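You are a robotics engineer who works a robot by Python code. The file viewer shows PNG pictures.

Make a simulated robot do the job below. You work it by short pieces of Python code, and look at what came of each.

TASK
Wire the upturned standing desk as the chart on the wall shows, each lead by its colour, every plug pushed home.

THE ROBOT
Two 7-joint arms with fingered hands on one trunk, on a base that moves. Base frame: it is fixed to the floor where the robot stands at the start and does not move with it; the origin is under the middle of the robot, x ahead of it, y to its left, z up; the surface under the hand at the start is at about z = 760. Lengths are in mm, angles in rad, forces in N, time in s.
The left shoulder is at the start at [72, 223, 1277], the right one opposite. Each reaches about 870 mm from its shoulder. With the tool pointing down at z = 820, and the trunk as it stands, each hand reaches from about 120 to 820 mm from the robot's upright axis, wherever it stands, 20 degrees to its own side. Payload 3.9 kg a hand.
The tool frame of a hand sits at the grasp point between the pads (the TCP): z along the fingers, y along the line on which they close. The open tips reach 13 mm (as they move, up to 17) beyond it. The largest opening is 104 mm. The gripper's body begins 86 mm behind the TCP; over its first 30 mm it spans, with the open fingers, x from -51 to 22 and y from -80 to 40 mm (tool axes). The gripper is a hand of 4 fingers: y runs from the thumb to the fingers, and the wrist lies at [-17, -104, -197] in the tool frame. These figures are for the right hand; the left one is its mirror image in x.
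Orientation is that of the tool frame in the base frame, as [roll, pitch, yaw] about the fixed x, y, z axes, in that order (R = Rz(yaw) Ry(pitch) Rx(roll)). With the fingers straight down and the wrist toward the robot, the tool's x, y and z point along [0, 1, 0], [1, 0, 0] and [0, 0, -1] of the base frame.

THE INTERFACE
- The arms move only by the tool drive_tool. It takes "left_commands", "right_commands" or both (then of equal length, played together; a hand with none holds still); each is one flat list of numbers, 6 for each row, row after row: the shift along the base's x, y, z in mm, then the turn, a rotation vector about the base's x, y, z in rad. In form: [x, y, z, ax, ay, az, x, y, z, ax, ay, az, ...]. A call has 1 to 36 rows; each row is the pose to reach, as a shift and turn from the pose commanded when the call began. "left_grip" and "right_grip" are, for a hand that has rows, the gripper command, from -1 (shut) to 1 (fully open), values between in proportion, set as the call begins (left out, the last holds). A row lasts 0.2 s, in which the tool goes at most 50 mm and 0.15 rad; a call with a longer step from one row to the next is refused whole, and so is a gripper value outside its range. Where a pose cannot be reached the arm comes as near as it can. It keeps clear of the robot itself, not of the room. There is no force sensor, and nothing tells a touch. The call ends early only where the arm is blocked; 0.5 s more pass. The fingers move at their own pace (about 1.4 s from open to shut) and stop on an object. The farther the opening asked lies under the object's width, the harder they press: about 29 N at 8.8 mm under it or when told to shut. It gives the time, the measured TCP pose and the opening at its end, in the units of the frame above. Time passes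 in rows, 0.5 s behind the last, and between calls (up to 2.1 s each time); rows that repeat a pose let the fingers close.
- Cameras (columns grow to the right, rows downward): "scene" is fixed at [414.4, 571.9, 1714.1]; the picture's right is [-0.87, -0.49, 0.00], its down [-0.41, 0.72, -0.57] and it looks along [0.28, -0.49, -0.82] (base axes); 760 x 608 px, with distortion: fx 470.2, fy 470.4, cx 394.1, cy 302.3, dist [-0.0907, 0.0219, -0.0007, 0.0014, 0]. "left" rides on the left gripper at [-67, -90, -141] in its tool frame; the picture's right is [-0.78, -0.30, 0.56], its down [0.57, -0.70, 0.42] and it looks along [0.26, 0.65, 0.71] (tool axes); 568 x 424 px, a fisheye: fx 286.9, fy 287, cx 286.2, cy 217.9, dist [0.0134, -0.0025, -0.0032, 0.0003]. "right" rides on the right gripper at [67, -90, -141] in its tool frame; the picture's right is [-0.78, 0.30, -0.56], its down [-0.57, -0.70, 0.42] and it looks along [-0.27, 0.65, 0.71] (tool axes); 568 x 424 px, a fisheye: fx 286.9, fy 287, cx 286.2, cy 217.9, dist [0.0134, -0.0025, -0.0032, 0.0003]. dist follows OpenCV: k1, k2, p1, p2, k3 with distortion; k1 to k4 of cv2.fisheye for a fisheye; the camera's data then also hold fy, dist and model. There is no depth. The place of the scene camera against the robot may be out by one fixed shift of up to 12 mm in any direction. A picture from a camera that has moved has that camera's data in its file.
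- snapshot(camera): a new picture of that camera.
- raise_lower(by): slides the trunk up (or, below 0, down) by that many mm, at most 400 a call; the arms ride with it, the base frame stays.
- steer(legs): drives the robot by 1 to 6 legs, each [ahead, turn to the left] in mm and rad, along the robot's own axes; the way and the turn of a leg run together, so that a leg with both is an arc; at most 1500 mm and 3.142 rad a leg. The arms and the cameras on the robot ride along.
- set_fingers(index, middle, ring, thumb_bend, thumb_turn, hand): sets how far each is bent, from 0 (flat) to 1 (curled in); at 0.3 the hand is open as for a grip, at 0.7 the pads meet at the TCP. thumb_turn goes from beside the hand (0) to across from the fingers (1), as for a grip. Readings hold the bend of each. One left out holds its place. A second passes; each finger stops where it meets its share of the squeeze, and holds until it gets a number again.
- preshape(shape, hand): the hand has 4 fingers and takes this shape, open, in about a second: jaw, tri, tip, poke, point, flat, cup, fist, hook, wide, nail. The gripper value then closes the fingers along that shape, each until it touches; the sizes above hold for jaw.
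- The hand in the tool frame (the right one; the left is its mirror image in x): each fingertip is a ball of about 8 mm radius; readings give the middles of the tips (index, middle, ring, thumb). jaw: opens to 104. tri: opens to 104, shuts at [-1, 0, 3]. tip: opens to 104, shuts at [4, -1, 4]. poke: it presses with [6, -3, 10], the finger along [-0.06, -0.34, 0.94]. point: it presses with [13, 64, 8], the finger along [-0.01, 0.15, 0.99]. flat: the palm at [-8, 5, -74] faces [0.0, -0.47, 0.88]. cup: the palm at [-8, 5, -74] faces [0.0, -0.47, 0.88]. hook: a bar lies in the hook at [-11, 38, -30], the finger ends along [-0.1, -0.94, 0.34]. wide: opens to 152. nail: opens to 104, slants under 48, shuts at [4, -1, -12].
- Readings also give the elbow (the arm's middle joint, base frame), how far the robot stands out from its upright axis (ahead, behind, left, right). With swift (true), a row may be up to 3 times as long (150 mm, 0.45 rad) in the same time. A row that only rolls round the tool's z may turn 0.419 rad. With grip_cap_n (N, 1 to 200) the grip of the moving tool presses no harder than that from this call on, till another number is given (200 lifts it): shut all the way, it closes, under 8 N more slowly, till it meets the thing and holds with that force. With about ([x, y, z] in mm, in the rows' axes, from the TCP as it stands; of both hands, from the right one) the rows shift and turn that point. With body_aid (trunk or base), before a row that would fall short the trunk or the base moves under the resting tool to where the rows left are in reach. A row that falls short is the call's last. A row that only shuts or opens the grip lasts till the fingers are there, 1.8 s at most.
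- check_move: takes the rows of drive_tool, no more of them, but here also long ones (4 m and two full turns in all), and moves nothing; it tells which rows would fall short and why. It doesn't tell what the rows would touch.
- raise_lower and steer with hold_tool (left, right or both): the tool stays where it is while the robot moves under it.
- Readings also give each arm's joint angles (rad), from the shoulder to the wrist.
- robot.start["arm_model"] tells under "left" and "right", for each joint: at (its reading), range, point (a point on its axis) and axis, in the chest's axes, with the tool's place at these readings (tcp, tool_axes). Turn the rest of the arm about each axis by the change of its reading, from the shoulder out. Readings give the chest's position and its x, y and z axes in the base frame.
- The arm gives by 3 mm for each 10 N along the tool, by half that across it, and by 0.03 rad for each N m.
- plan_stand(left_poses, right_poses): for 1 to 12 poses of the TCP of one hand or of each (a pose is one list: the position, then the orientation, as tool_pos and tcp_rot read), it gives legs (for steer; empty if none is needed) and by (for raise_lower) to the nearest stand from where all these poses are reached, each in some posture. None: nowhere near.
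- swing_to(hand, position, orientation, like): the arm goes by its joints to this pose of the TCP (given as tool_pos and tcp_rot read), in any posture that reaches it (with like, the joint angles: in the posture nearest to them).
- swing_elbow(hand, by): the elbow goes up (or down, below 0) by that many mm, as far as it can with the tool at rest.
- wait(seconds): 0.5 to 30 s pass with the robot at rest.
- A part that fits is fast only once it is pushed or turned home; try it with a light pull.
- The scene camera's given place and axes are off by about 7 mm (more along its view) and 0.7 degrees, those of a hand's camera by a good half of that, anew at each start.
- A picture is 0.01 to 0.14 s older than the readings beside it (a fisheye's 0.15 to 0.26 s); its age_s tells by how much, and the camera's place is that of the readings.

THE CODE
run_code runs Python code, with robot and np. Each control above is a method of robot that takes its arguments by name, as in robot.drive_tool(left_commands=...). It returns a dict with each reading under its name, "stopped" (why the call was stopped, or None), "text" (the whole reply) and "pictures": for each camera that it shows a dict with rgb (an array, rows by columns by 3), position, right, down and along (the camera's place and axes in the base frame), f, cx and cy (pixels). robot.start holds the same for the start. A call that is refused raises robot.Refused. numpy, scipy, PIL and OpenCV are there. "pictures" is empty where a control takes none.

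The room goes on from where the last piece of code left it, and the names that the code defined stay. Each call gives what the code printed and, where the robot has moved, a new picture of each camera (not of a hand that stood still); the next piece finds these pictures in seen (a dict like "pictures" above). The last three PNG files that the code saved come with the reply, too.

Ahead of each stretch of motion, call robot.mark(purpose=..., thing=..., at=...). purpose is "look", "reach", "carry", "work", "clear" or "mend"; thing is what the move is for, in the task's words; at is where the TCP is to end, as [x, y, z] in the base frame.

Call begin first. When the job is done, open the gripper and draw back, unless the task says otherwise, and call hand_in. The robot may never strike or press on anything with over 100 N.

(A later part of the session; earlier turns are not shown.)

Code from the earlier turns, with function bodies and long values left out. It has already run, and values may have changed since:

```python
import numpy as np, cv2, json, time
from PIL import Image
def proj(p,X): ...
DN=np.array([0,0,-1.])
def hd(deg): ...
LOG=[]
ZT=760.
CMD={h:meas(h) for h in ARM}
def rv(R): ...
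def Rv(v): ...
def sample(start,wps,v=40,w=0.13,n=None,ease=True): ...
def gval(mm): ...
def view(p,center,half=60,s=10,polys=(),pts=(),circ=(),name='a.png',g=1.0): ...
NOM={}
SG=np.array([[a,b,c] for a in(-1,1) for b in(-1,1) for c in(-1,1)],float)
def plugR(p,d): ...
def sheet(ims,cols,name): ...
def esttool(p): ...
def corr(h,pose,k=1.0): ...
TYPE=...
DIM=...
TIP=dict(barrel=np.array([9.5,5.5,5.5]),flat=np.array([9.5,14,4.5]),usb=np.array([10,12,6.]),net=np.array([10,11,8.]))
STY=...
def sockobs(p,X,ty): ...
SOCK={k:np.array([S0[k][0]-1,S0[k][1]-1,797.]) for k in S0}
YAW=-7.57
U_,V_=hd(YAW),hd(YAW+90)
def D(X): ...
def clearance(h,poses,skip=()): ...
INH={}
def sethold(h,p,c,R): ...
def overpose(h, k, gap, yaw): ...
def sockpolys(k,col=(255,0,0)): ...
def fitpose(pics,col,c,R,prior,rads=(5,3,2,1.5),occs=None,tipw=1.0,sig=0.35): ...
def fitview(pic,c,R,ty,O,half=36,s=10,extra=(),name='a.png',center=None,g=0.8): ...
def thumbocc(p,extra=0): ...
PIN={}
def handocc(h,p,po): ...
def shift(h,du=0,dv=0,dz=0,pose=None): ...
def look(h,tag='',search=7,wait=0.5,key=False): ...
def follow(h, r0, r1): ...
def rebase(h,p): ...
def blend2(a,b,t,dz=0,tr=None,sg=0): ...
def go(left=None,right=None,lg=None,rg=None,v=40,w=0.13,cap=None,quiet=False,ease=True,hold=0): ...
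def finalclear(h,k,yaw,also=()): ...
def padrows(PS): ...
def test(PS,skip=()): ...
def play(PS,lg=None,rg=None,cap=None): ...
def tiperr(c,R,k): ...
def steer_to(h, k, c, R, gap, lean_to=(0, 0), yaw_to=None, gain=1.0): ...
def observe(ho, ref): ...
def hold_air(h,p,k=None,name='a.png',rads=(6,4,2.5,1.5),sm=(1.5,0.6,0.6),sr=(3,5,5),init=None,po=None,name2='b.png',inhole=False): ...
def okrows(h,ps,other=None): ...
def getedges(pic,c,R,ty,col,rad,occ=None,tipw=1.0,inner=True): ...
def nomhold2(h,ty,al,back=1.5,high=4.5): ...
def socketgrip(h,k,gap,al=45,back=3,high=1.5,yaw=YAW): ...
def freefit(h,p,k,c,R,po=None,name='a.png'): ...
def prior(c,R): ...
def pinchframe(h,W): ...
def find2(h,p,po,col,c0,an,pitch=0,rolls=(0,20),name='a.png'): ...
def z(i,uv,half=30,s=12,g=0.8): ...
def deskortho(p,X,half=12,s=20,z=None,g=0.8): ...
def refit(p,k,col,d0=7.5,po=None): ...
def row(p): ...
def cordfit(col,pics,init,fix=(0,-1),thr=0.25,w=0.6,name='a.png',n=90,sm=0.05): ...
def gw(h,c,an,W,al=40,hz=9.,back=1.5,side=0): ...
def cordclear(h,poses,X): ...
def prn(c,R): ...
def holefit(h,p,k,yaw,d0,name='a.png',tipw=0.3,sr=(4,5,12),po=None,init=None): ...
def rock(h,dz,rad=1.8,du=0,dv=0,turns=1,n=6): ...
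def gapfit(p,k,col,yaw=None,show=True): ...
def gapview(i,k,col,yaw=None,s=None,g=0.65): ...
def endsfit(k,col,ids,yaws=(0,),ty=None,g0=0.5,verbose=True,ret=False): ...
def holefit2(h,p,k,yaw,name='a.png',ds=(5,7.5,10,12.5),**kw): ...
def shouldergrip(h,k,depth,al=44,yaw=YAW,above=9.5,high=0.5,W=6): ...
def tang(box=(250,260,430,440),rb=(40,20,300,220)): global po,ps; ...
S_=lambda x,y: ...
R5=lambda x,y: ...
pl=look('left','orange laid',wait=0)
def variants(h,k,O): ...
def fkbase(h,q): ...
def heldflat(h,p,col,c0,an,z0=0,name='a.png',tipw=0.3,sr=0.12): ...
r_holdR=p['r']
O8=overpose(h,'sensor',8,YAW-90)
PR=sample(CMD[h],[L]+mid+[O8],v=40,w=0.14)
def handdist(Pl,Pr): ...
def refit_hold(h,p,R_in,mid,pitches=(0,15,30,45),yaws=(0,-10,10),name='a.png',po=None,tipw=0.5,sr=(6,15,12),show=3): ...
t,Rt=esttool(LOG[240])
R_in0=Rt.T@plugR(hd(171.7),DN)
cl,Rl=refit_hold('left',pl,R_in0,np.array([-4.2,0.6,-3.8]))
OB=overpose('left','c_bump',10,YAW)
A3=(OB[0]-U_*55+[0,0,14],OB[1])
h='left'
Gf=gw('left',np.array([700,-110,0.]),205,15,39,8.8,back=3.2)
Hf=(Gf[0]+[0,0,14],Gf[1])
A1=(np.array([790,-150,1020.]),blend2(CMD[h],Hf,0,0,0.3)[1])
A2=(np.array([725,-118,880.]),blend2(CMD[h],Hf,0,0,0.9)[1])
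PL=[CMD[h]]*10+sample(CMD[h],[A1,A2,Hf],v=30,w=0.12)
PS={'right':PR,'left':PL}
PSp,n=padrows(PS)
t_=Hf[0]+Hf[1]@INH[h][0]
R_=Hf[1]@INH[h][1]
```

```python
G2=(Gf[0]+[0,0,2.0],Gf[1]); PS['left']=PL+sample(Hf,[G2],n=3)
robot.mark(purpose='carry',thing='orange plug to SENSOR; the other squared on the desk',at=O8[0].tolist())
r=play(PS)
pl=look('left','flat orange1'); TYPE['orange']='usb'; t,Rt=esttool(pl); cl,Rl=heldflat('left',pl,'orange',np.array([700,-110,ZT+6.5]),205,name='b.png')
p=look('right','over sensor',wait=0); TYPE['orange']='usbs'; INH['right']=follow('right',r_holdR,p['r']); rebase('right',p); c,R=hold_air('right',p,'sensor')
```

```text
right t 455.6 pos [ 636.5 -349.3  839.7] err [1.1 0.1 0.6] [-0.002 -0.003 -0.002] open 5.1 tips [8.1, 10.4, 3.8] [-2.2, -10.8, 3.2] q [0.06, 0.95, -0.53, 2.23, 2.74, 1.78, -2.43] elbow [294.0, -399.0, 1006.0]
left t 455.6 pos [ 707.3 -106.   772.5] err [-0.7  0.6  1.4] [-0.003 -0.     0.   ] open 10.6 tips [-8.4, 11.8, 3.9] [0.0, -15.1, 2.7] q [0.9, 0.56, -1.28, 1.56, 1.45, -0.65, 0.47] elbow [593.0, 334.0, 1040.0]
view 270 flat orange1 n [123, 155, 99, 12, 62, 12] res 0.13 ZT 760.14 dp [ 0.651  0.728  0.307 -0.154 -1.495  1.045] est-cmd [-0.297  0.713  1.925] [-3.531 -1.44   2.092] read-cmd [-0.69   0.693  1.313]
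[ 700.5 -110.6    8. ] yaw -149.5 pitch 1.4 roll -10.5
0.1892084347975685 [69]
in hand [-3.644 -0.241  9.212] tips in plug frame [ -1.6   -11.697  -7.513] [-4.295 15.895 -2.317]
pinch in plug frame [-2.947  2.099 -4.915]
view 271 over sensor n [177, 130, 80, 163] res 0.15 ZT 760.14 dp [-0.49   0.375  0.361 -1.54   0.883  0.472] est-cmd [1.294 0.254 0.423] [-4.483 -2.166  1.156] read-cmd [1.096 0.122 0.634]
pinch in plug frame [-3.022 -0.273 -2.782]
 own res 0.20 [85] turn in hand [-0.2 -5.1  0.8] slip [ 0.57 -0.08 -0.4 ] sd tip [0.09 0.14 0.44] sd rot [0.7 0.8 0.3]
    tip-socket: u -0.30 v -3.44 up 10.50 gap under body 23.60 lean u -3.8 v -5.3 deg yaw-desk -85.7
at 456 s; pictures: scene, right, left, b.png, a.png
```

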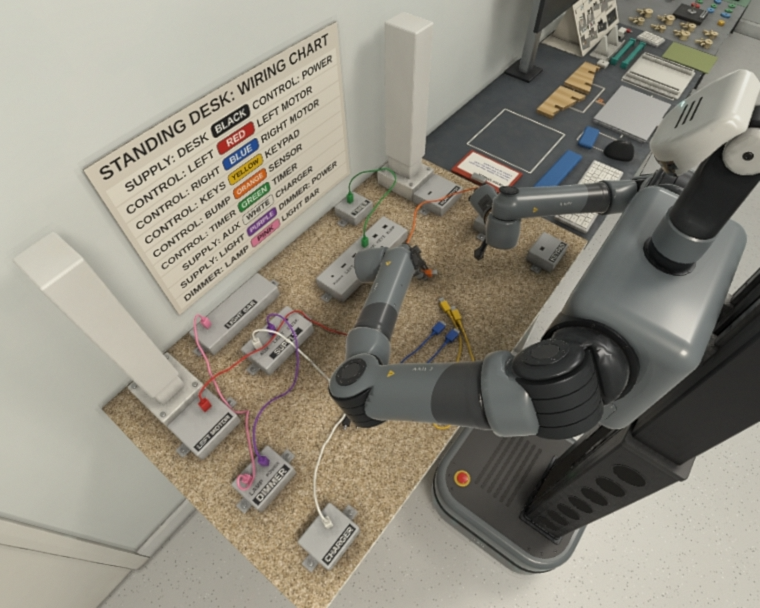

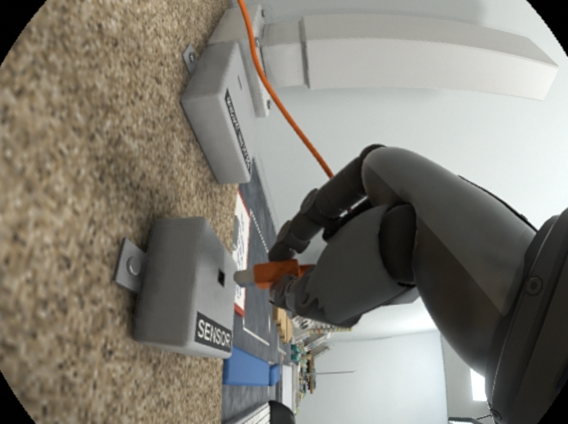

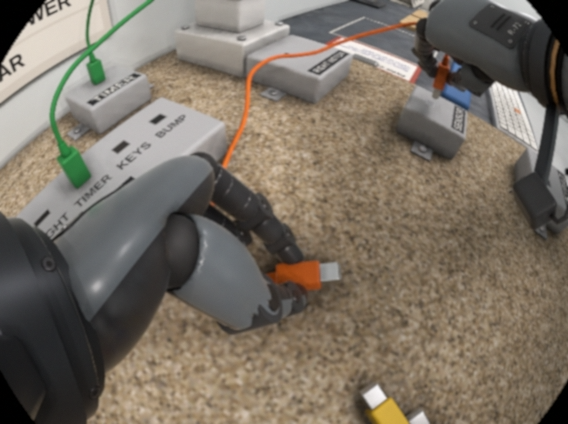

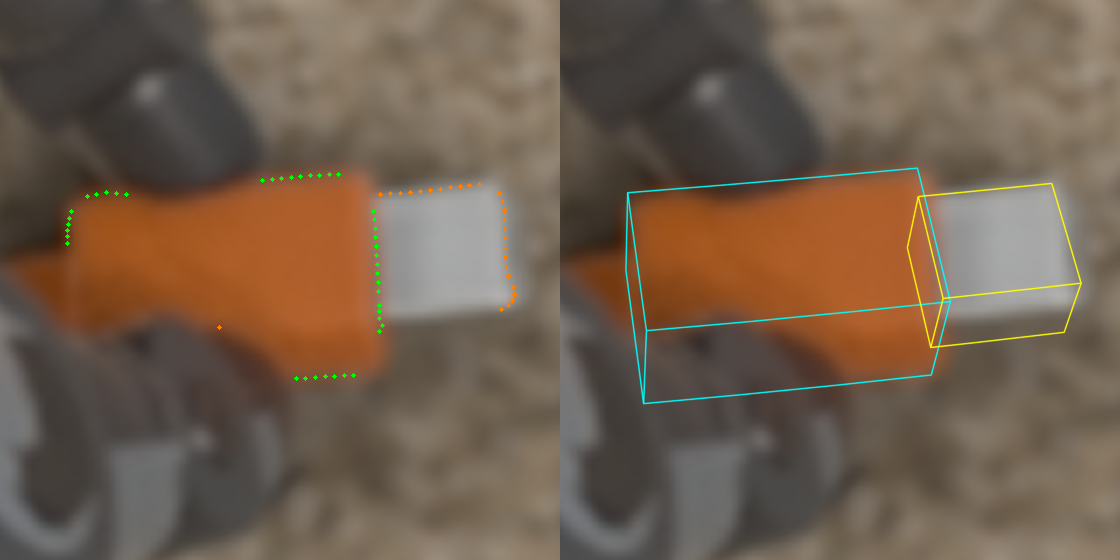

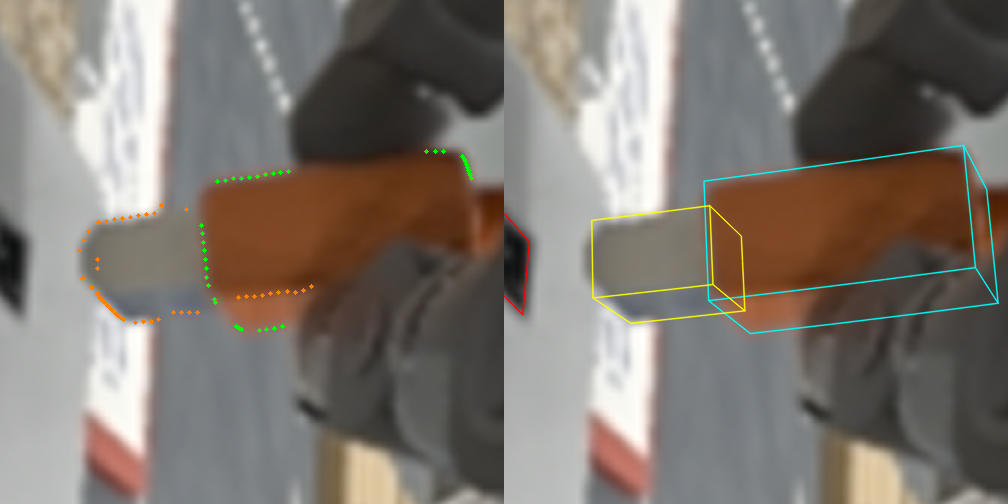

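```python
r0=p['r']; rebase('right',p)
A=steer_to('right','sensor',c,R,2.5,lean_to=(0,-2.0),yaw_to=-86); print(okrows('right',[A,shift('right',0,0,-25,A)])[0])
Gl=corr('left',gw('left',cl,207,15,39,8.3,back=3.5))
PA=sample(CMD['right'],[A],n=5)
robot.mark(purpose='mend',thing='orange plug pivoted in the left pinch: grip it anew; other plug to SENSOR',at=Gl[0].tolist())
r=play({'left':[CMD['left']]*2+sample(CMD['left'],[Gl],n=3),'right':PA},lg=gval(20))
r=go(left=[Gl],lg=-1,cap=16,hold=1)
pl=look('left','closed orange1 b'); TYPE['orange']='usb'; cl,Rl=heldflat('left',pl,'orange',cl*[1,1,0]+[0,0,ZT+6.5],207,name='b.png',sr=0.06); r_holdL=pl['r']
p=look('right','at sensor',wait=0); TYPE['orange']='usbs'; INH['right']=follow('right',r0,p['r']); rebase('right',p); c,R=hold_air('right',p,'sensor',po=pl)
```

```text
pinch in plug frame [-2.449 -0.354 -3.182]
True
left t 457.9 pos [ 709.  -107.4  769.4] err [0.1 0.1 2.7] [-0.002  0.003  0.003] open 19.7 tips [-8.3, 14.2, 4.2] [-0.2, -20.4, 3.0] q [0.9, 0.56, -1.29, 1.57, 1.41, -0.64, 0.52] elbow [591.0, 334.0, 1039.0]
right t 457.9 pos [ 632.9 -347.6  831.5] err [-0.9  0.1  0.1] [-0.     0.001  0.003] open 5.0 tips [8.1, 10.4, 3.8] [-2.8, -10.9, 2.9] q [-0.1, 0.82, -0.4, 2.26, 2.63, 1.66, -2.46] elbow [256.0, -374.0, 978.0]
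left t 458.8 pos [ 709.8 -106.1  769.4] err [0.9 1.4 2.7] [-0.001  0.004  0.005] open 14.9 tips [-7.2, 7.8, 2.9] [-1.4, -14.9, 1.4] q [0.9, 0.56, -1.29, 1.57, 1.41, -0.64, 0.53] elbow [592.0, 334.0, 1037.0]
view 272 closed orange1 b n [125, 156, 101, 10, 63, 10] res 0.12 ZT 760.14 dp [ 0.131  0.88   0.302 -0.649 -0.568  0.411] est-cmd [-0.706  1.151  4.279] [-0.737  5.12   4.897] read-cmd [0.47  0.929 3.234]
[ 701.1 -110.6    7.5] yaw -159.3 pitch -2.0 roll 3.2
0.2902322697831339 [66]
in hand [-4.206 -1.096  7.842] tips in plug frame [-4.27  -8.918 -2.717] [-1.616 14.201 -4.822]
pinch in plug frame [-2.943  2.642 -3.769]
view 273 at sensor n [186, 141, 96, 174] res 0.13 ZT 760.14 dp [ 0.032  0.463  0.378 -0.668  0.488 -0.325] est-cmd [-0.024  0.612  0.873] [-2.002  1.122  3.841] read-cmd [-1.07   0.078  0.532]
pinch in plug frame [-2.449 -0.354 -3.182]
 own res 0.15 [76] turn in hand [-2.3 11.6 -4.2] slip [0.06 0.01 0.12] sd tip [0.17 0.17 0.59] sd rot [0.5 1.2 0.4]
    tip-socket: u -4.02 v 6.12 up 2.84 gap under body 15.94 lean u -5.4 v 9.3 deg yaw-desk -84.3
 two res 0.14 [85, 25] turn in hand [-1.1  2.8 -1.5] slip [ 0.12 -0.    0.16] sd tip [0.06 0.1  0.33] sd rot [0.5 0.9 0.3]
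    tip-socket: u -2.30 v 1.76 up 2.90 gap under body 16.00 lean u -2.0 v 0.7 deg yaw-desk -85.0
at 459 s; pictures: scene, right, b.png, a.png
```

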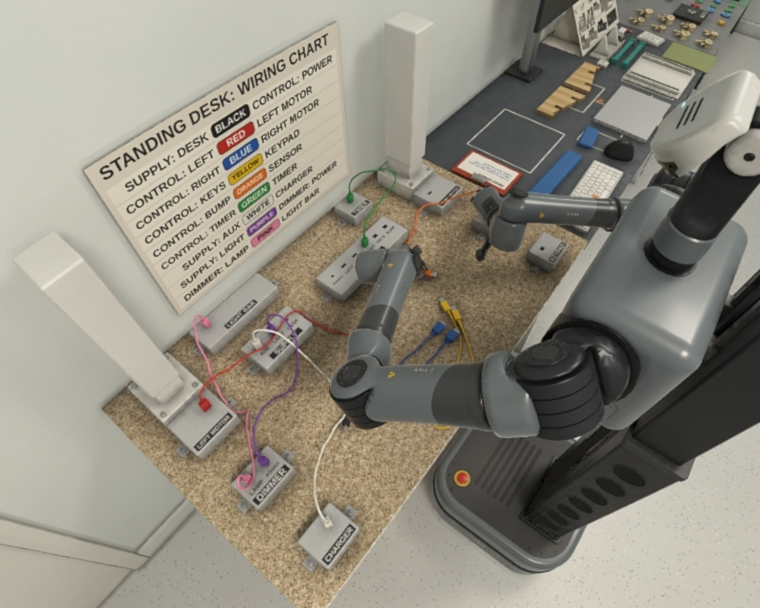

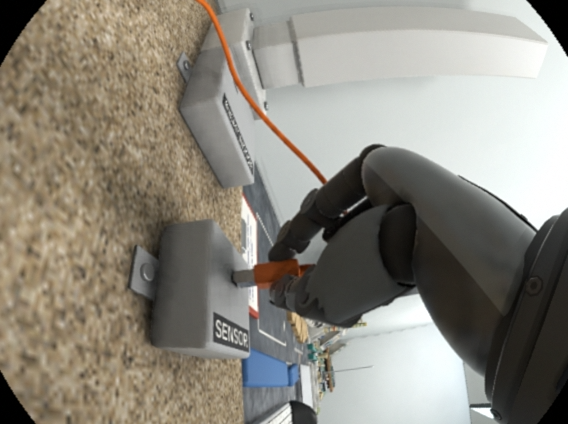

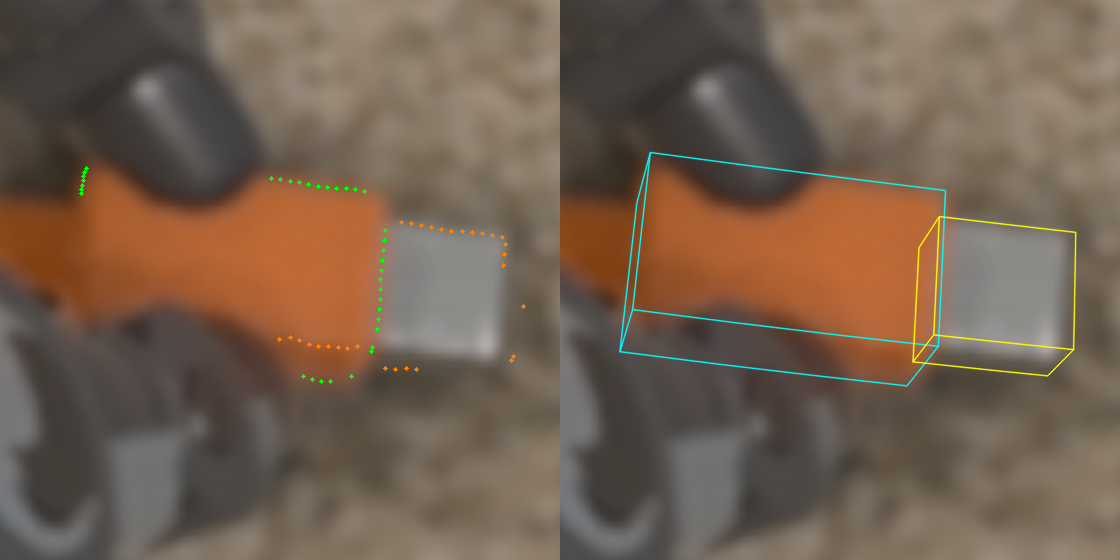

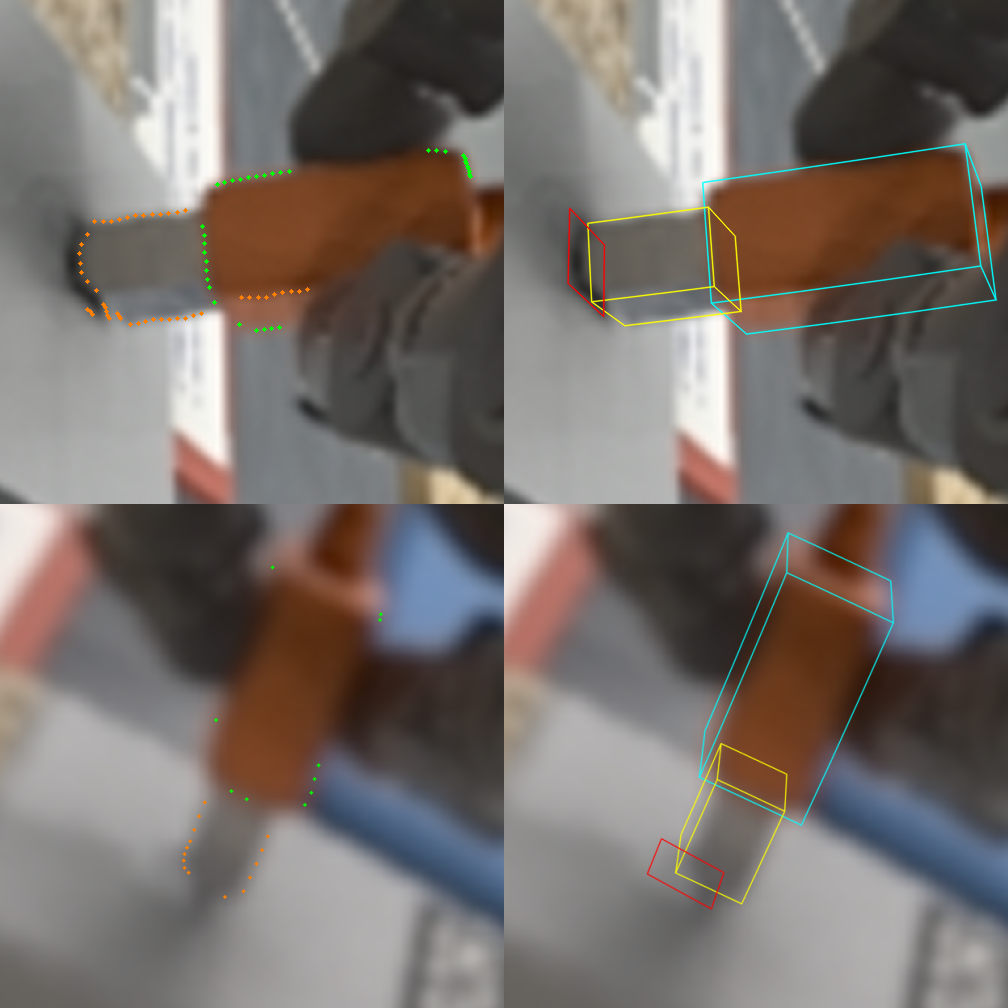

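```python
ims=[]
for q in (LOG[270],pl):
    ims+=[view(q,SOCK['sensor']+[0,0,4],22,12,name=None,g=1.0)[0],view(q,SOCK['sensor']+[0,0,4],22,12,name=None,g=1.0,polys=sockpolys('sensor')+[(np.array([SOCK['sensor']]*2),(0,255,0))])[0]]
sheet(ims,2,'b.png')
o=sockobs(LOG[270],SOCK['sensor'],'usb'); print(o, proj(LOG[270],SOCK['sensor']))
o=sockobs(LOG[271],SOCK['sensor'],'usb'); print(o, proj(LOG[271],SOCK['sensor']))
```

```text
None [429.925 103.121]
None [220.45  276.918]
at 459 s; pictures: b.png
```

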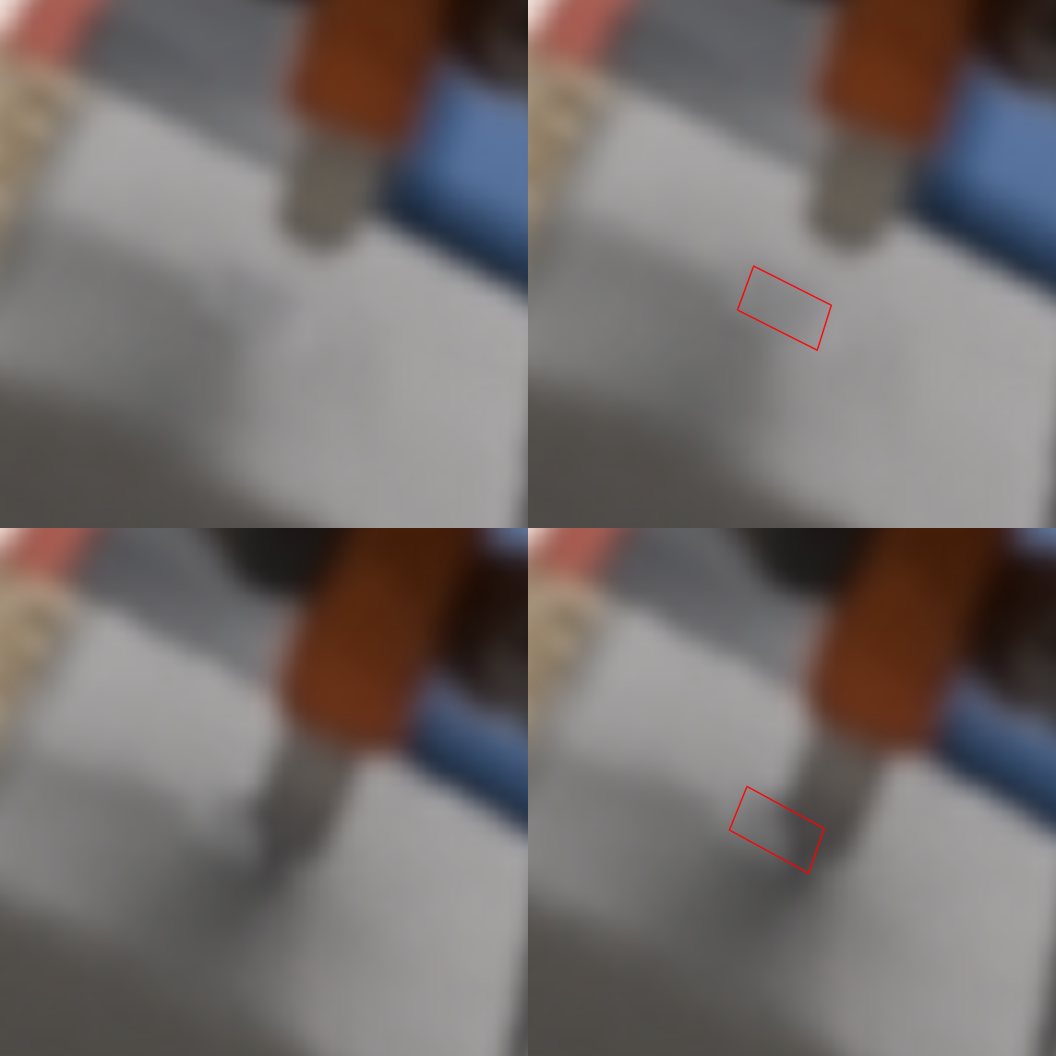

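```python
h='right'; r0=p['r']; rebase(h,p)
A=steer_to(h,'sensor',c,R,1.5,lean_to=(0.5,0.3),yaw_to=-85.5); A=shift(h,-0.1,0.2,0,A)
robot.mark(purpose='work',thing='push orange plug into SENSOR',at=(A[0]-[0,0,14]).tolist())
r=go(right=[A],v=3,w=0.04)
p=look('right','at sensor'); q=observe('left',pl); INH[h]=follow(h,r0,p['r']); rebase(h,p); c,R=hold_air(h,p,'sensor',po=q,sr=(3,2.5,5))
```

```text
pinch in plug frame [-2.327 -0.356 -3.023]
right t 460.5 pos [ 634.9 -348.8  830.3] err [0.5 0.3 0.4] [ 0.001 -0.006  0.004] open 5.0 tips [8.1, 10.4, 3.8] [-2.8, -10.9, 2.9] q [-0.1, 0.82, -0.42, 2.25, 2.58, 1.65, -2.42] elbow [251.0, -374.0, 977.0]
view 274 at sensor n [180, 140, 97, 167] res 0.13 ZT 760.14 dp [-0.252  0.444  0.604 -0.555  0.077  1.325] est-cmd [0.709 0.618 1.251] [-1.26  -2.84   3.551] read-cmd [0.507 0.261 0.513]
pinch in plug frame [-2.327 -0.356 -3.023]
 own res 0.11 [87] turn in hand [ 0.2  0.8 -0. ] slip [-0.03  0.03 -0.05] sd tip [0.09 0.15 0.48] sd rot [0.5 0.9 0.4]
    tip-socket: u 0.68 v 0.71 up 1.81 gap under body 14.91 lean u 0.7 v 1.2 deg yaw-desk -85.7
 two res 0.12 [85, 25] turn in hand [ 0.4  1.2 -0.2] slip [-0.03 -0.02 -0.07] sd tip [0.07 0.1  0.32] sd rot [0.5 0.8 0.3]
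    tip-socket: u 0.59 v 0.88 up 1.79 gap under body 14.89 lean u 0.4 v 1.6 deg yaw-desk -85.9
at 461 s; pictures: scene, a.png
```

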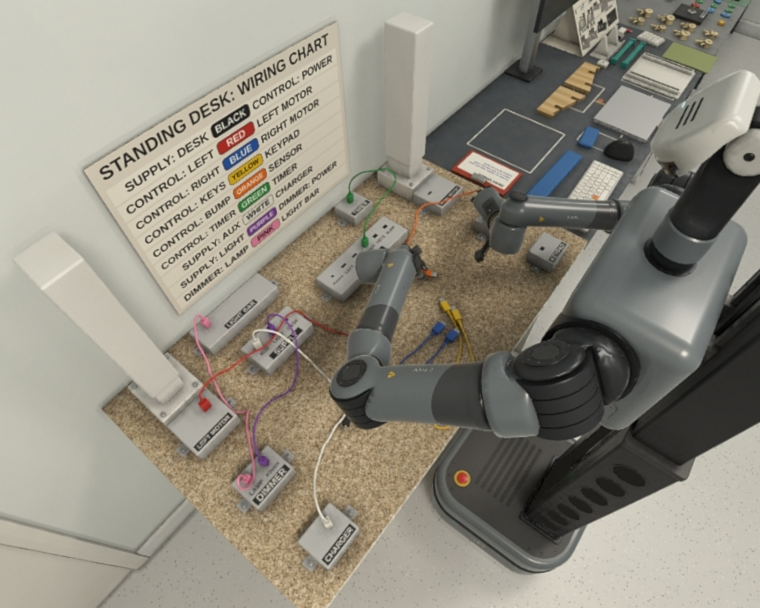

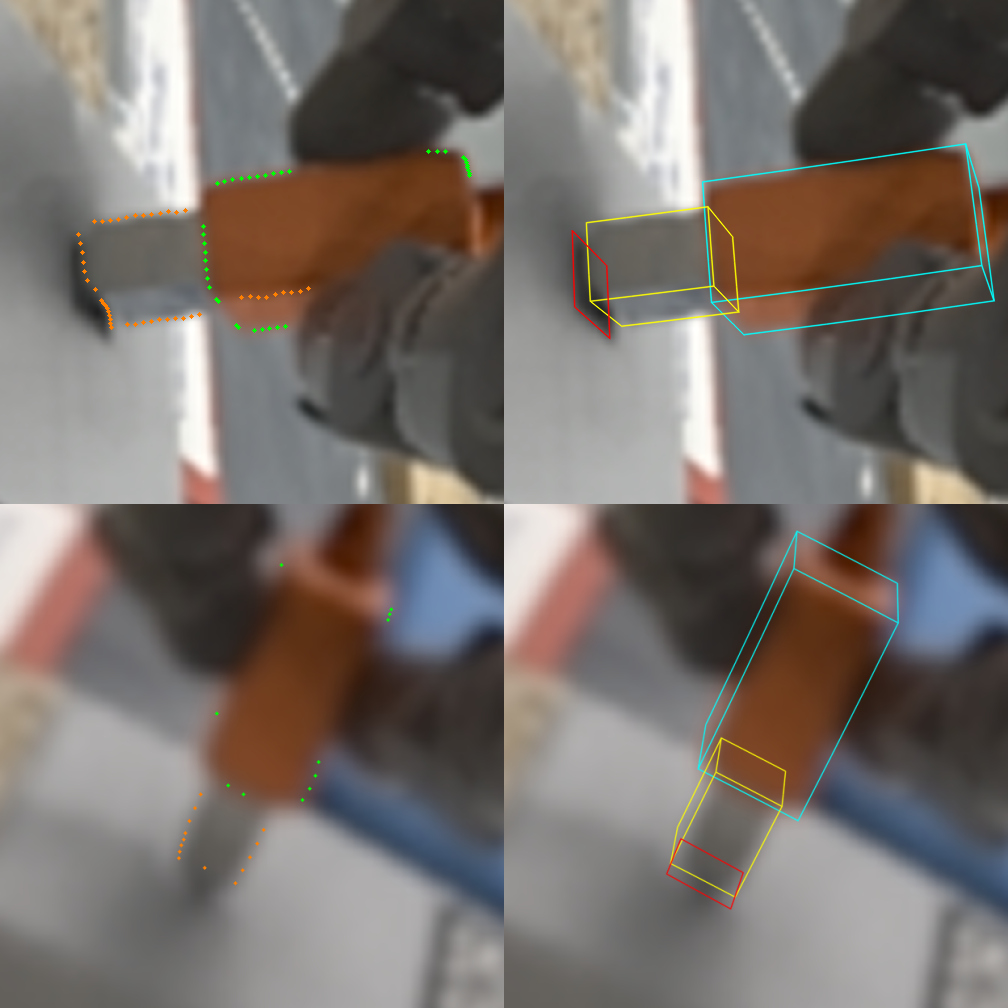

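```python
import inspect
h='right'; TYPE['orange']='usbs'
print(STY['sensor'],STY['c_bump'],DIM['usbs'],TIP['usbs'])
robot.mark(purpose='work',thing='orange plug into SENSOR socket',at=(CMD[h][0]-[0,0,15]).tolist())
A=shift(h,-0.6,-0.7,-0.5); B=shift(h,-0.6,-0.7,-6.0)
r=play({h:[A,blend2(A,B,0.5),B]})
p=look(h,'O2 enter')
c,R=holefit2(h,p,'sensor',YAW-90,ds=(2.5,4,6))
```

```text
usb usb [27.2 12.8 15. ] [13.1  8.5 11.5]
right t 462.1 pos [ 634.7 -347.6  825.4] err [1.  2.1 1.5] [-0.002 -0.005 -0.001] open 5.5 tips [8.1, 10.4, 3.8] [-2.7, -9.4, 3.7] q [-0.1, 0.81, -0.43, 2.24, 2.57, 1.64, -2.4] elbow [250.0, -371.0, 974.0]
view 276 O2 enter n [176, 135, 93, 160] res 0.13 ZT 760.14 dp [-0.175  0.349 -0.543 -1.837  1.431  0.785] est-cmd [1.453 1.329 1.179] [-1.831 -3.803  3.272] read-cmd [1.294 2.076 1.013]
  276 depth 2.87 off [ 0.  -0.2] lean [-1.4 -1.7] yaw -85.0 defl(u,v,z) [1.  2.2 1. ] res 0.08 [63] tips [[-1.5, 11.3, -2.1], [-2.4, -12.2, -2.5]]
at 463 s; pictures: scene, right, a.png
```

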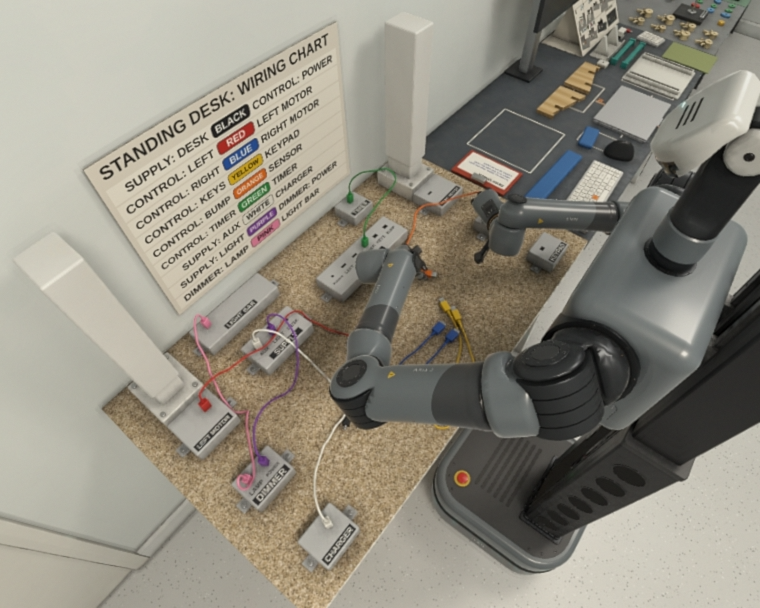

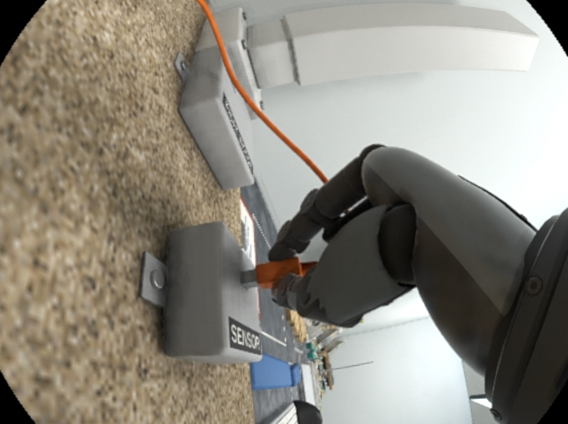

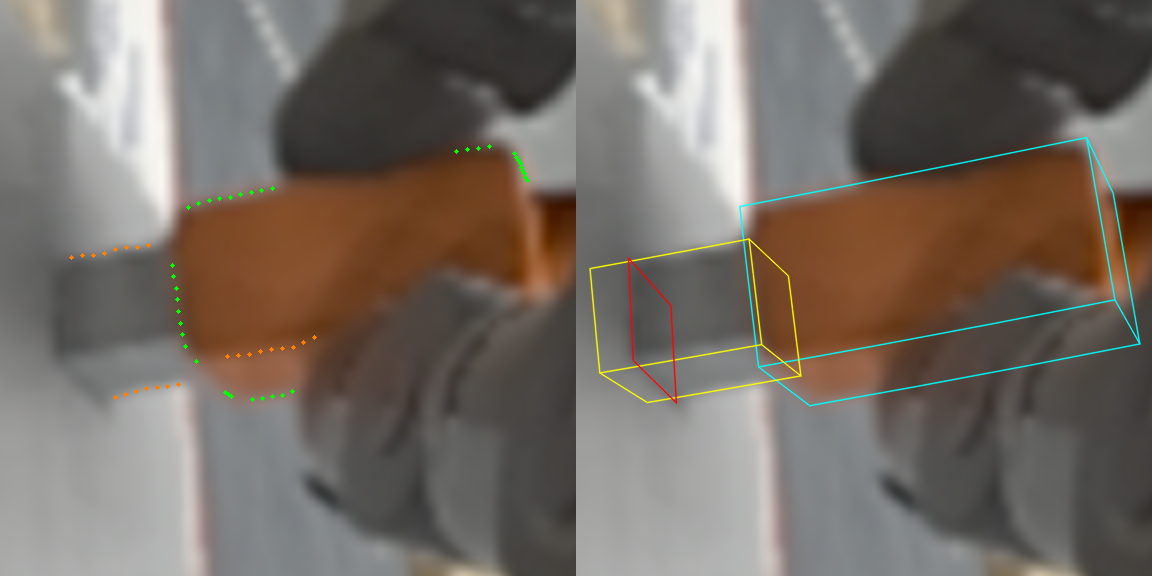

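```python
A=shift(h,0.2,0.6,-4); B=shift(h,0.2,0.8,-8); C=shift(h,0.2,0.8,-11.5)
r=play({h:[A,B,C]})
p=look(h,'O2 push')
c,R=holefit2(h,p,'sensor',YAW-90)
```

```text
BAD None
right t 463.7 pos [ 635.8 -346.4  818.4] err [1.8 2.5 6. ] [-0.003 -0.013  0.001] open 4.3 tips [7.0, 10.9, 5.6] [-4.9, -7.0, 1.2] q [-0.1, 0.8, -0.44, 2.22, 2.54, 1.63, -2.39] elbow [254.0, -367.0, 970.0]
view 277 O2 push n [173, 131, 92, 157] res 0.14 ZT 760.14 dp [ 0.201  0.189  0.002 -1.516  0.224  0.355] est-cmd [2.171 2.532 5.809] [ -4.608 -11.964   3.138] read-cmd [1.69  2.509 5.613]
  277 depth 6.71 off [-0.2 -0.6] lean [-5.2 -4.6] yaw -86.1 defl(u,v,z) [1.3 2.7 5.6] res 0.09 [49] tips [[0.8, 10.7, -1.6], [-1.6, -11.3, -1.9]]
at 464 s; pictures: scene, right, a.png
```

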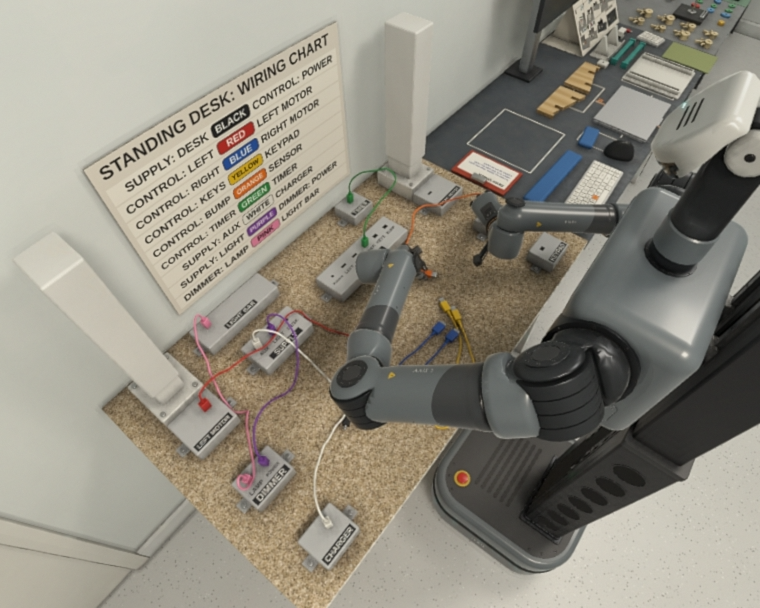

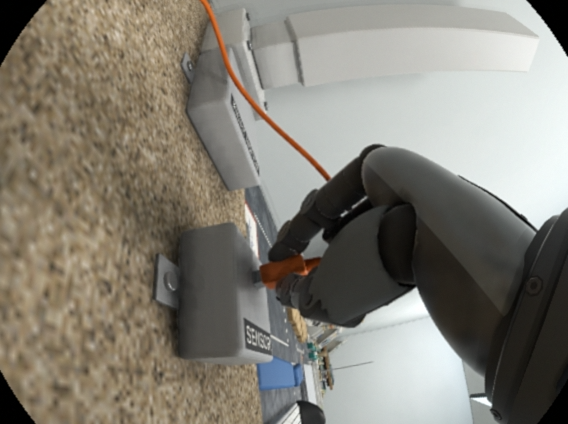

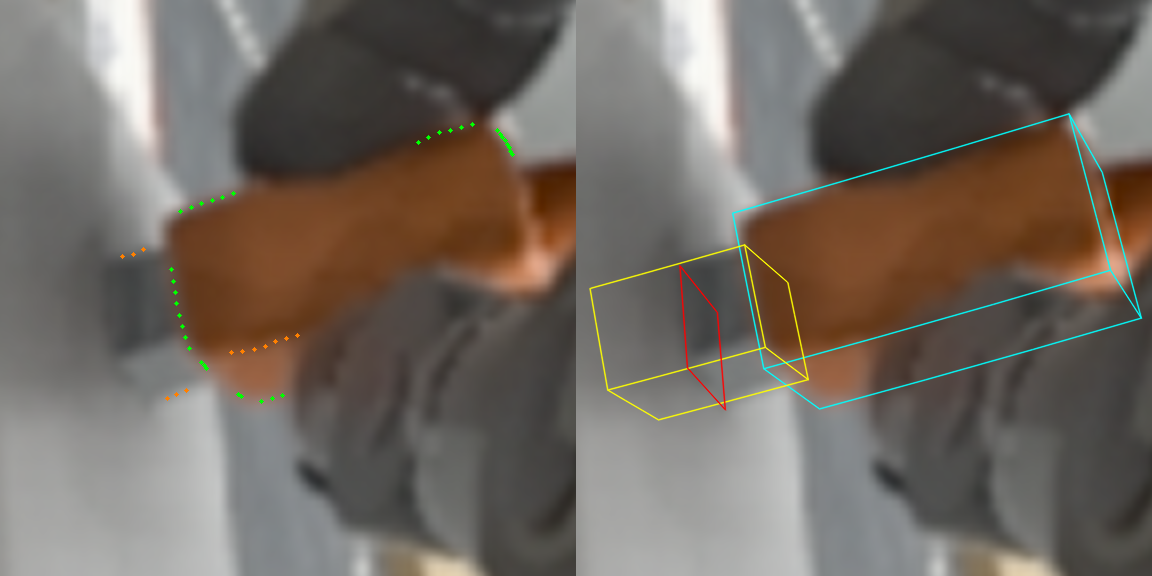

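```python
r=play({h:rock(h,2.5,rad=1.5,du=-2.2,dv=-1.6)})
p=look(h,'O2 rock')
c,R=holefit2(h,p,'sensor',YAW-90)
```

```text
BAD None
right t 466.2 pos [ 634.1 -346.2  815.7] err [2.5 4.  5.8] [-0.002 -0.016  0.001] open 4.6 tips [7.0, 10.9, 5.6] [-5.9, -6.6, 1.4] q [-0.11, 0.8, -0.44, 2.22, 2.54, 1.62, -2.38] elbow [254.0, -371.0, 971.0]
view 278 O2 rock n [171, 128, 91, 159] res 0.14 ZT 760.14 dp [-0.426 -0.595  0.572 -0.062  0.911  0.257] est-cmd [2.754 2.946 6.467] [ -3.788 -15.512   4.135] read-cmd [2.482 4.006 5.813]
  278 depth 7.33 off [-0.  -0.3] lean [-1.4 -2.8] yaw -87.0 defl(u,v,z) [1.9 4.3 5.8] res 0.13 [49] tips [[2.9, 10.6, -1.2], [-0.9, -11.2, -1.3]]
at 467 s; pictures: scene, a.png
```

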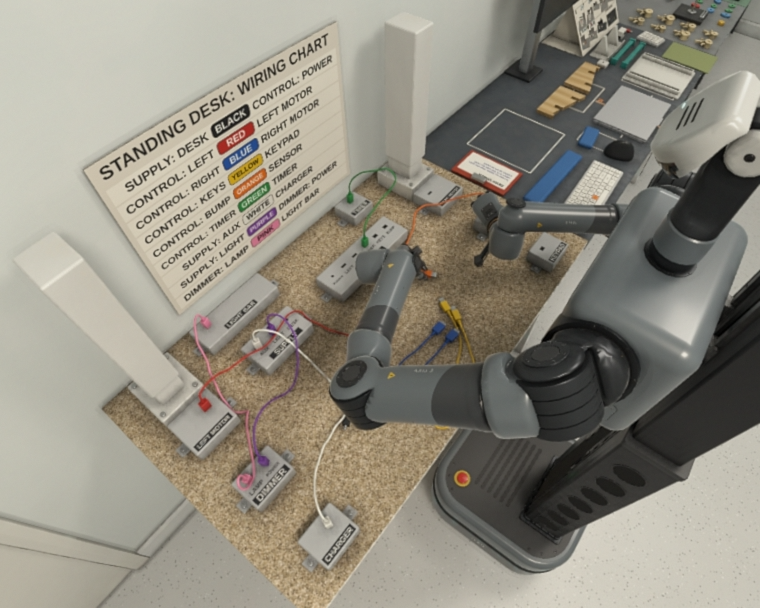

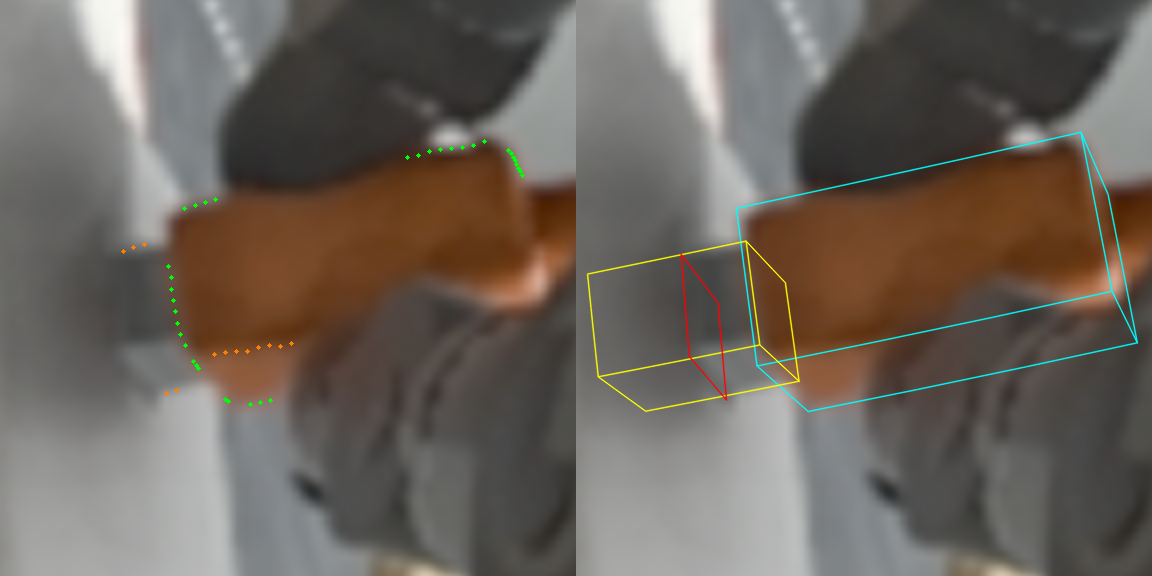

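```python
r=play({h:rock(h,3.5,rad=1.8,du=-0.3,dv=-0.5)},rg=-1,cap=24)
p=look(h,'O2 rock2')
c,R=holefit2(h,p,'sensor',YAW-90)
```

```text
BAD None
right t 468.6 pos [ 633.1 -348.3  814.3] err [1.8 2.4 7.9] [-0.005 -0.018  0.002] open 4.2 tips [7.0, 10.9, 5.6] [-7.2, -4.9, -0.4] q [-0.11, 0.8, -0.45, 2.21, 2.53, 1.62, -2.37] elbow [251.0, -367.0, 973.0]
view 279 O2 rock2 n [169, 128, 90, 156] res 0.14 ZT 760.14 dp [ 0.312  1.118  0.158  0.26  -0.98   0.654] est-cmd [3.112 3.403 7.927] [ -5.545 -19.187   3.493] read-cmd [1.845 2.262 7.913]
  279 depth 7.95 off [-0.4 -0.2] lean [-3.4 -1.5] yaw -86.5 defl(u,v,z) [1.5 2.5 7.9] res 0.10 [48] tips [[3.9, 10.2, -1.6], [-1.8, -11.1, -2.0]]
at 469 s; pictures: scene, a.png
```

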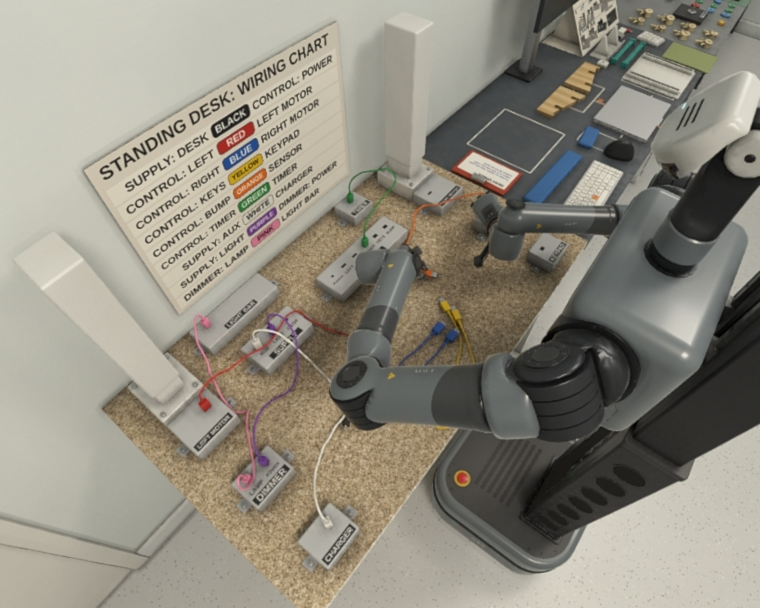

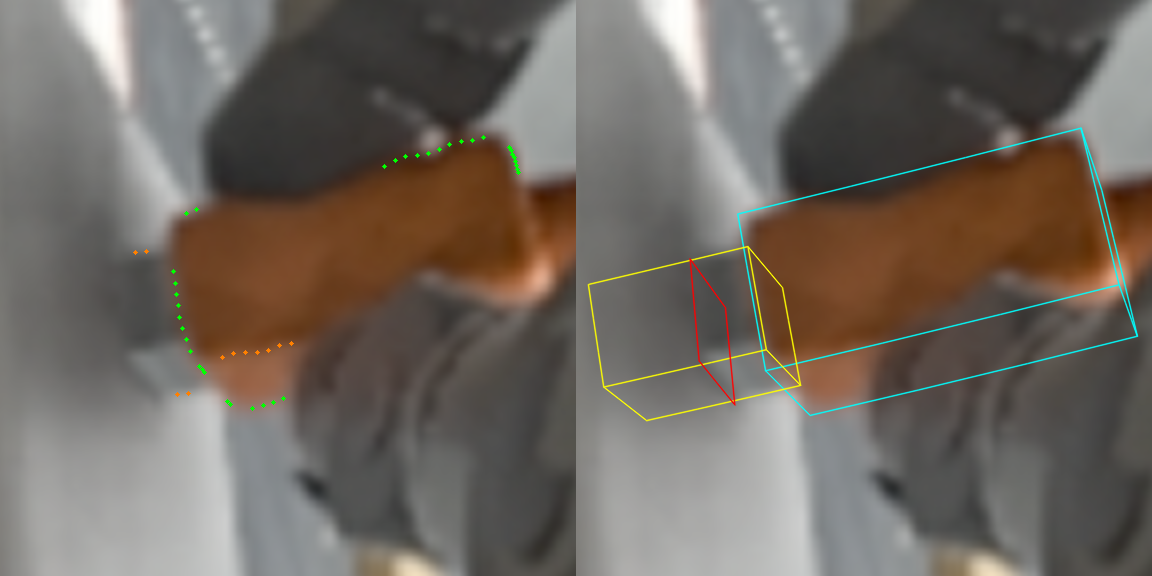

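```python
r=play({h:rock(h,2.5,rad=1.8,du=-1.6,dv=0)})
p=look(h,'O2 rock3')
c,R=holefit2(h,p,'sensor',YAW-90)
```

```text
BAD None
right t 471.1 pos [ 633.8 -347.8  812.9] err [4.1 2.7 9. ] [-0.006 -0.02   0.003] open 4.1 tips [8.6, 11.2, 4.1] [-8.0, -5.5, 0.2] q [-0.12, 0.8, -0.45, 2.21, 2.52, 1.62, -2.37] elbow [251.0, -364.0, 972.0]
view 280 O2 rock3 n [168, 127, 90, 156] res 0.15 ZT 760.14 dp [-0.406  0.936  0.098 -2.043 -0.784  0.046] est-cmd [4.128 3.57  8.872] [ -6.297 -19.829   3.167] read-cmd [4.231 2.651 9.013]
Traceback (most recent call last):
  File "code345", line 3, in <module>
    c,R=holefit2(h,p,'sensor',YAW-90)
        ~~~~~~~~^^^^^^^^^^^^^^^^^^^^^
  File "code300", line 10, in holefit2
    with contextlib.redirect_stdout(buf): c,R=holefit(h,p,k,yaw,d0,name=None,tipw=0,**kw)
                                              ~~~~~~~^^^^^^^^^^^^^^^^^^^^^^^^^^^^^^^^^^^^
  File "code279", line 11, in holefit
    (c,R),inf=fitpose(P,col,*((c0,R0) if init is None else init),prior,rads=(5,3,2,1.5),occs=oc,tipw=tipw)
              ~~~~~~~^^^^^^^^^^^^^^^^^^^^^^^^^^^^^^^^^^^^^^^^^^^^^^^^^^^^^^^^^^^^^^^^^^^^^^^^^^^^^^^^^^^^^
  File "code31", line 83, in fitpose
    C=np.linalg.inv(s.jac.T@s.jac); Jt=np.c_[np.eye(3),-skew(np.array([DIM[ty][0]/2+TIP[ty][0],0,0]))]
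numpy.linalg.LinAlgError: Singular matrix
at 472 s; pictures: scene
```

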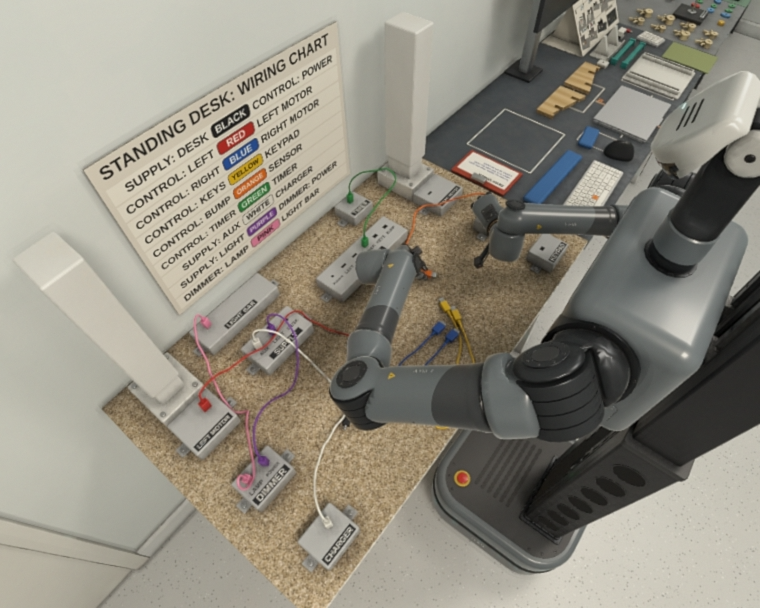

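```python
def holefit2(h,p,k,yaw,name='a.png',ds=(5,7.5,10,12.5),**kw):
    import io,contextlib
    best_=None
    for d0 in ds:
        buf=io.StringIO()
        try:
            with contextlib.redirect_stdout(buf): c,R=holefit(h,p,k,yaw,d0,name=None,tipw=0,**kw)
        except np.linalg.LinAlgError: continue
        e=-tiperr(c,R,k)[0][2]
        ob=getedges(p,c,R,TYPE[PIN[h]['col']],PIN[h]['col'],1.5,occ=thumbocc(p),tipw=0); L=DIM[TYPE[PIN[h]['col']]][0]/2
        sc=len(ob)+2*sum(abs(o[0][0])>L-0.6 for o in ob)
        if -1<e<14.5 and (best_ is None or sc>best_[0]): best_=(sc,c,R,e)
    return holefit(h,p,k,yaw,best_[3],name=name,init=best_[1:3],**kw)
c,R=holefit2(h,p,'sensor',YAW-90)
```

```text
  280 depth 8.27 off [-0.2 -0.3] lean [-2.3 -2.4] yaw -86.4 defl(u,v,z) [3.8 3.2 9. ] res 0.14 [48] tips [[5.1, 10.9, -3.7], [-0.6, -12.1, -1.3]]
at 472 s; pictures: a.png
```

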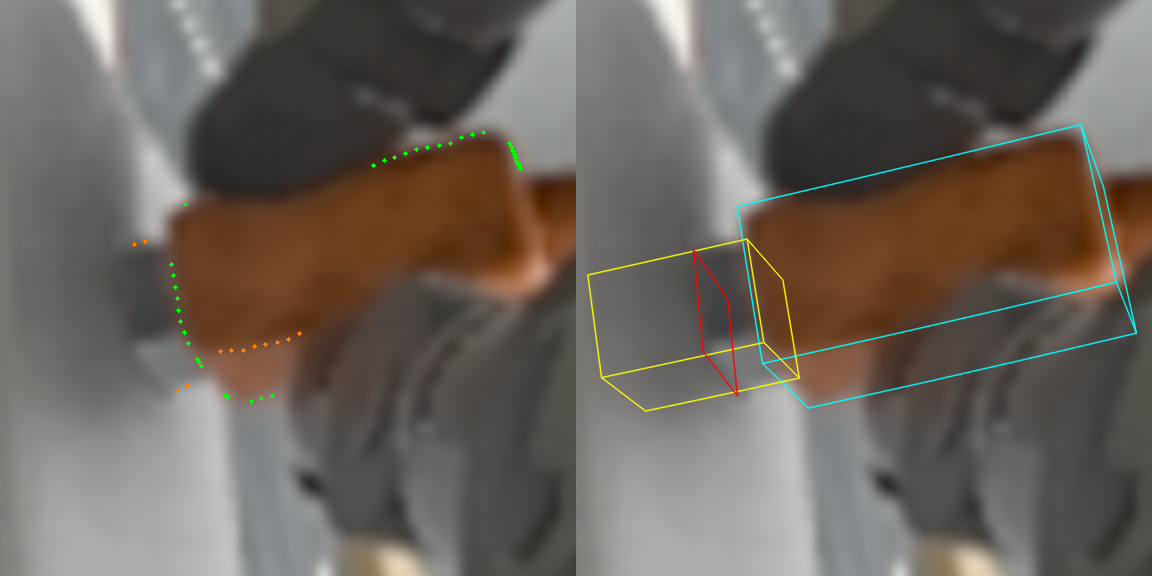

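```python
def zig(h,du,dv,dz,amp=(0,1.2),n=6):
    ps=[shift(h,du*(i+1)/n+amp[0]*(1 if i%2 else -1),dv*(i+1)/n+amp[1]*(1 if i%2 else -1),-dz*(i+1)/n) for i in range(n)]
    return ps+[shift(h,du,dv,-dz)]
r=play({h:zig(h,-3.0,0,0.5,amp=(0,1.5))})
p=look(h,'O2 sweep')
c,R=holefit2(h,p,'sensor',YAW-90)
```

```text
BAD None
right t 473.4 pos [ 632.  -345.5  811.2] err [5.3 4.6 7.8] [-0.004 -0.026  0.004] open 4.2 tips [8.6, 11.2, 4.1] [-7.4, -4.6, 0.1] q [-0.12, 0.8, -0.45, 2.21, 2.52, 1.61, -2.36] elbow [248.0, -364.0, 968.0]
view 281 O2 sweep n [165, 123, 88, 155] res 0.14 ZT 760.14 dp [-0.109 -0.108  0.779 -1.299  0.635  0.778] est-cmd [5.55  3.573 7.522] [ -5.087 -22.661   6.592] read-cmd [5.005 4.156 6.313]
  281 depth 10.30 off [ 0.  -0.8] lean [-0.3 -3.3] yaw -85.9 defl(u,v,z) [4.4 4.8 6.3] res 0.12 [43] tips [[5.2, 9.9, -4.1], [-1.2, -11.9, -1.8]]
at 474 s; pictures: scene, a.png
```

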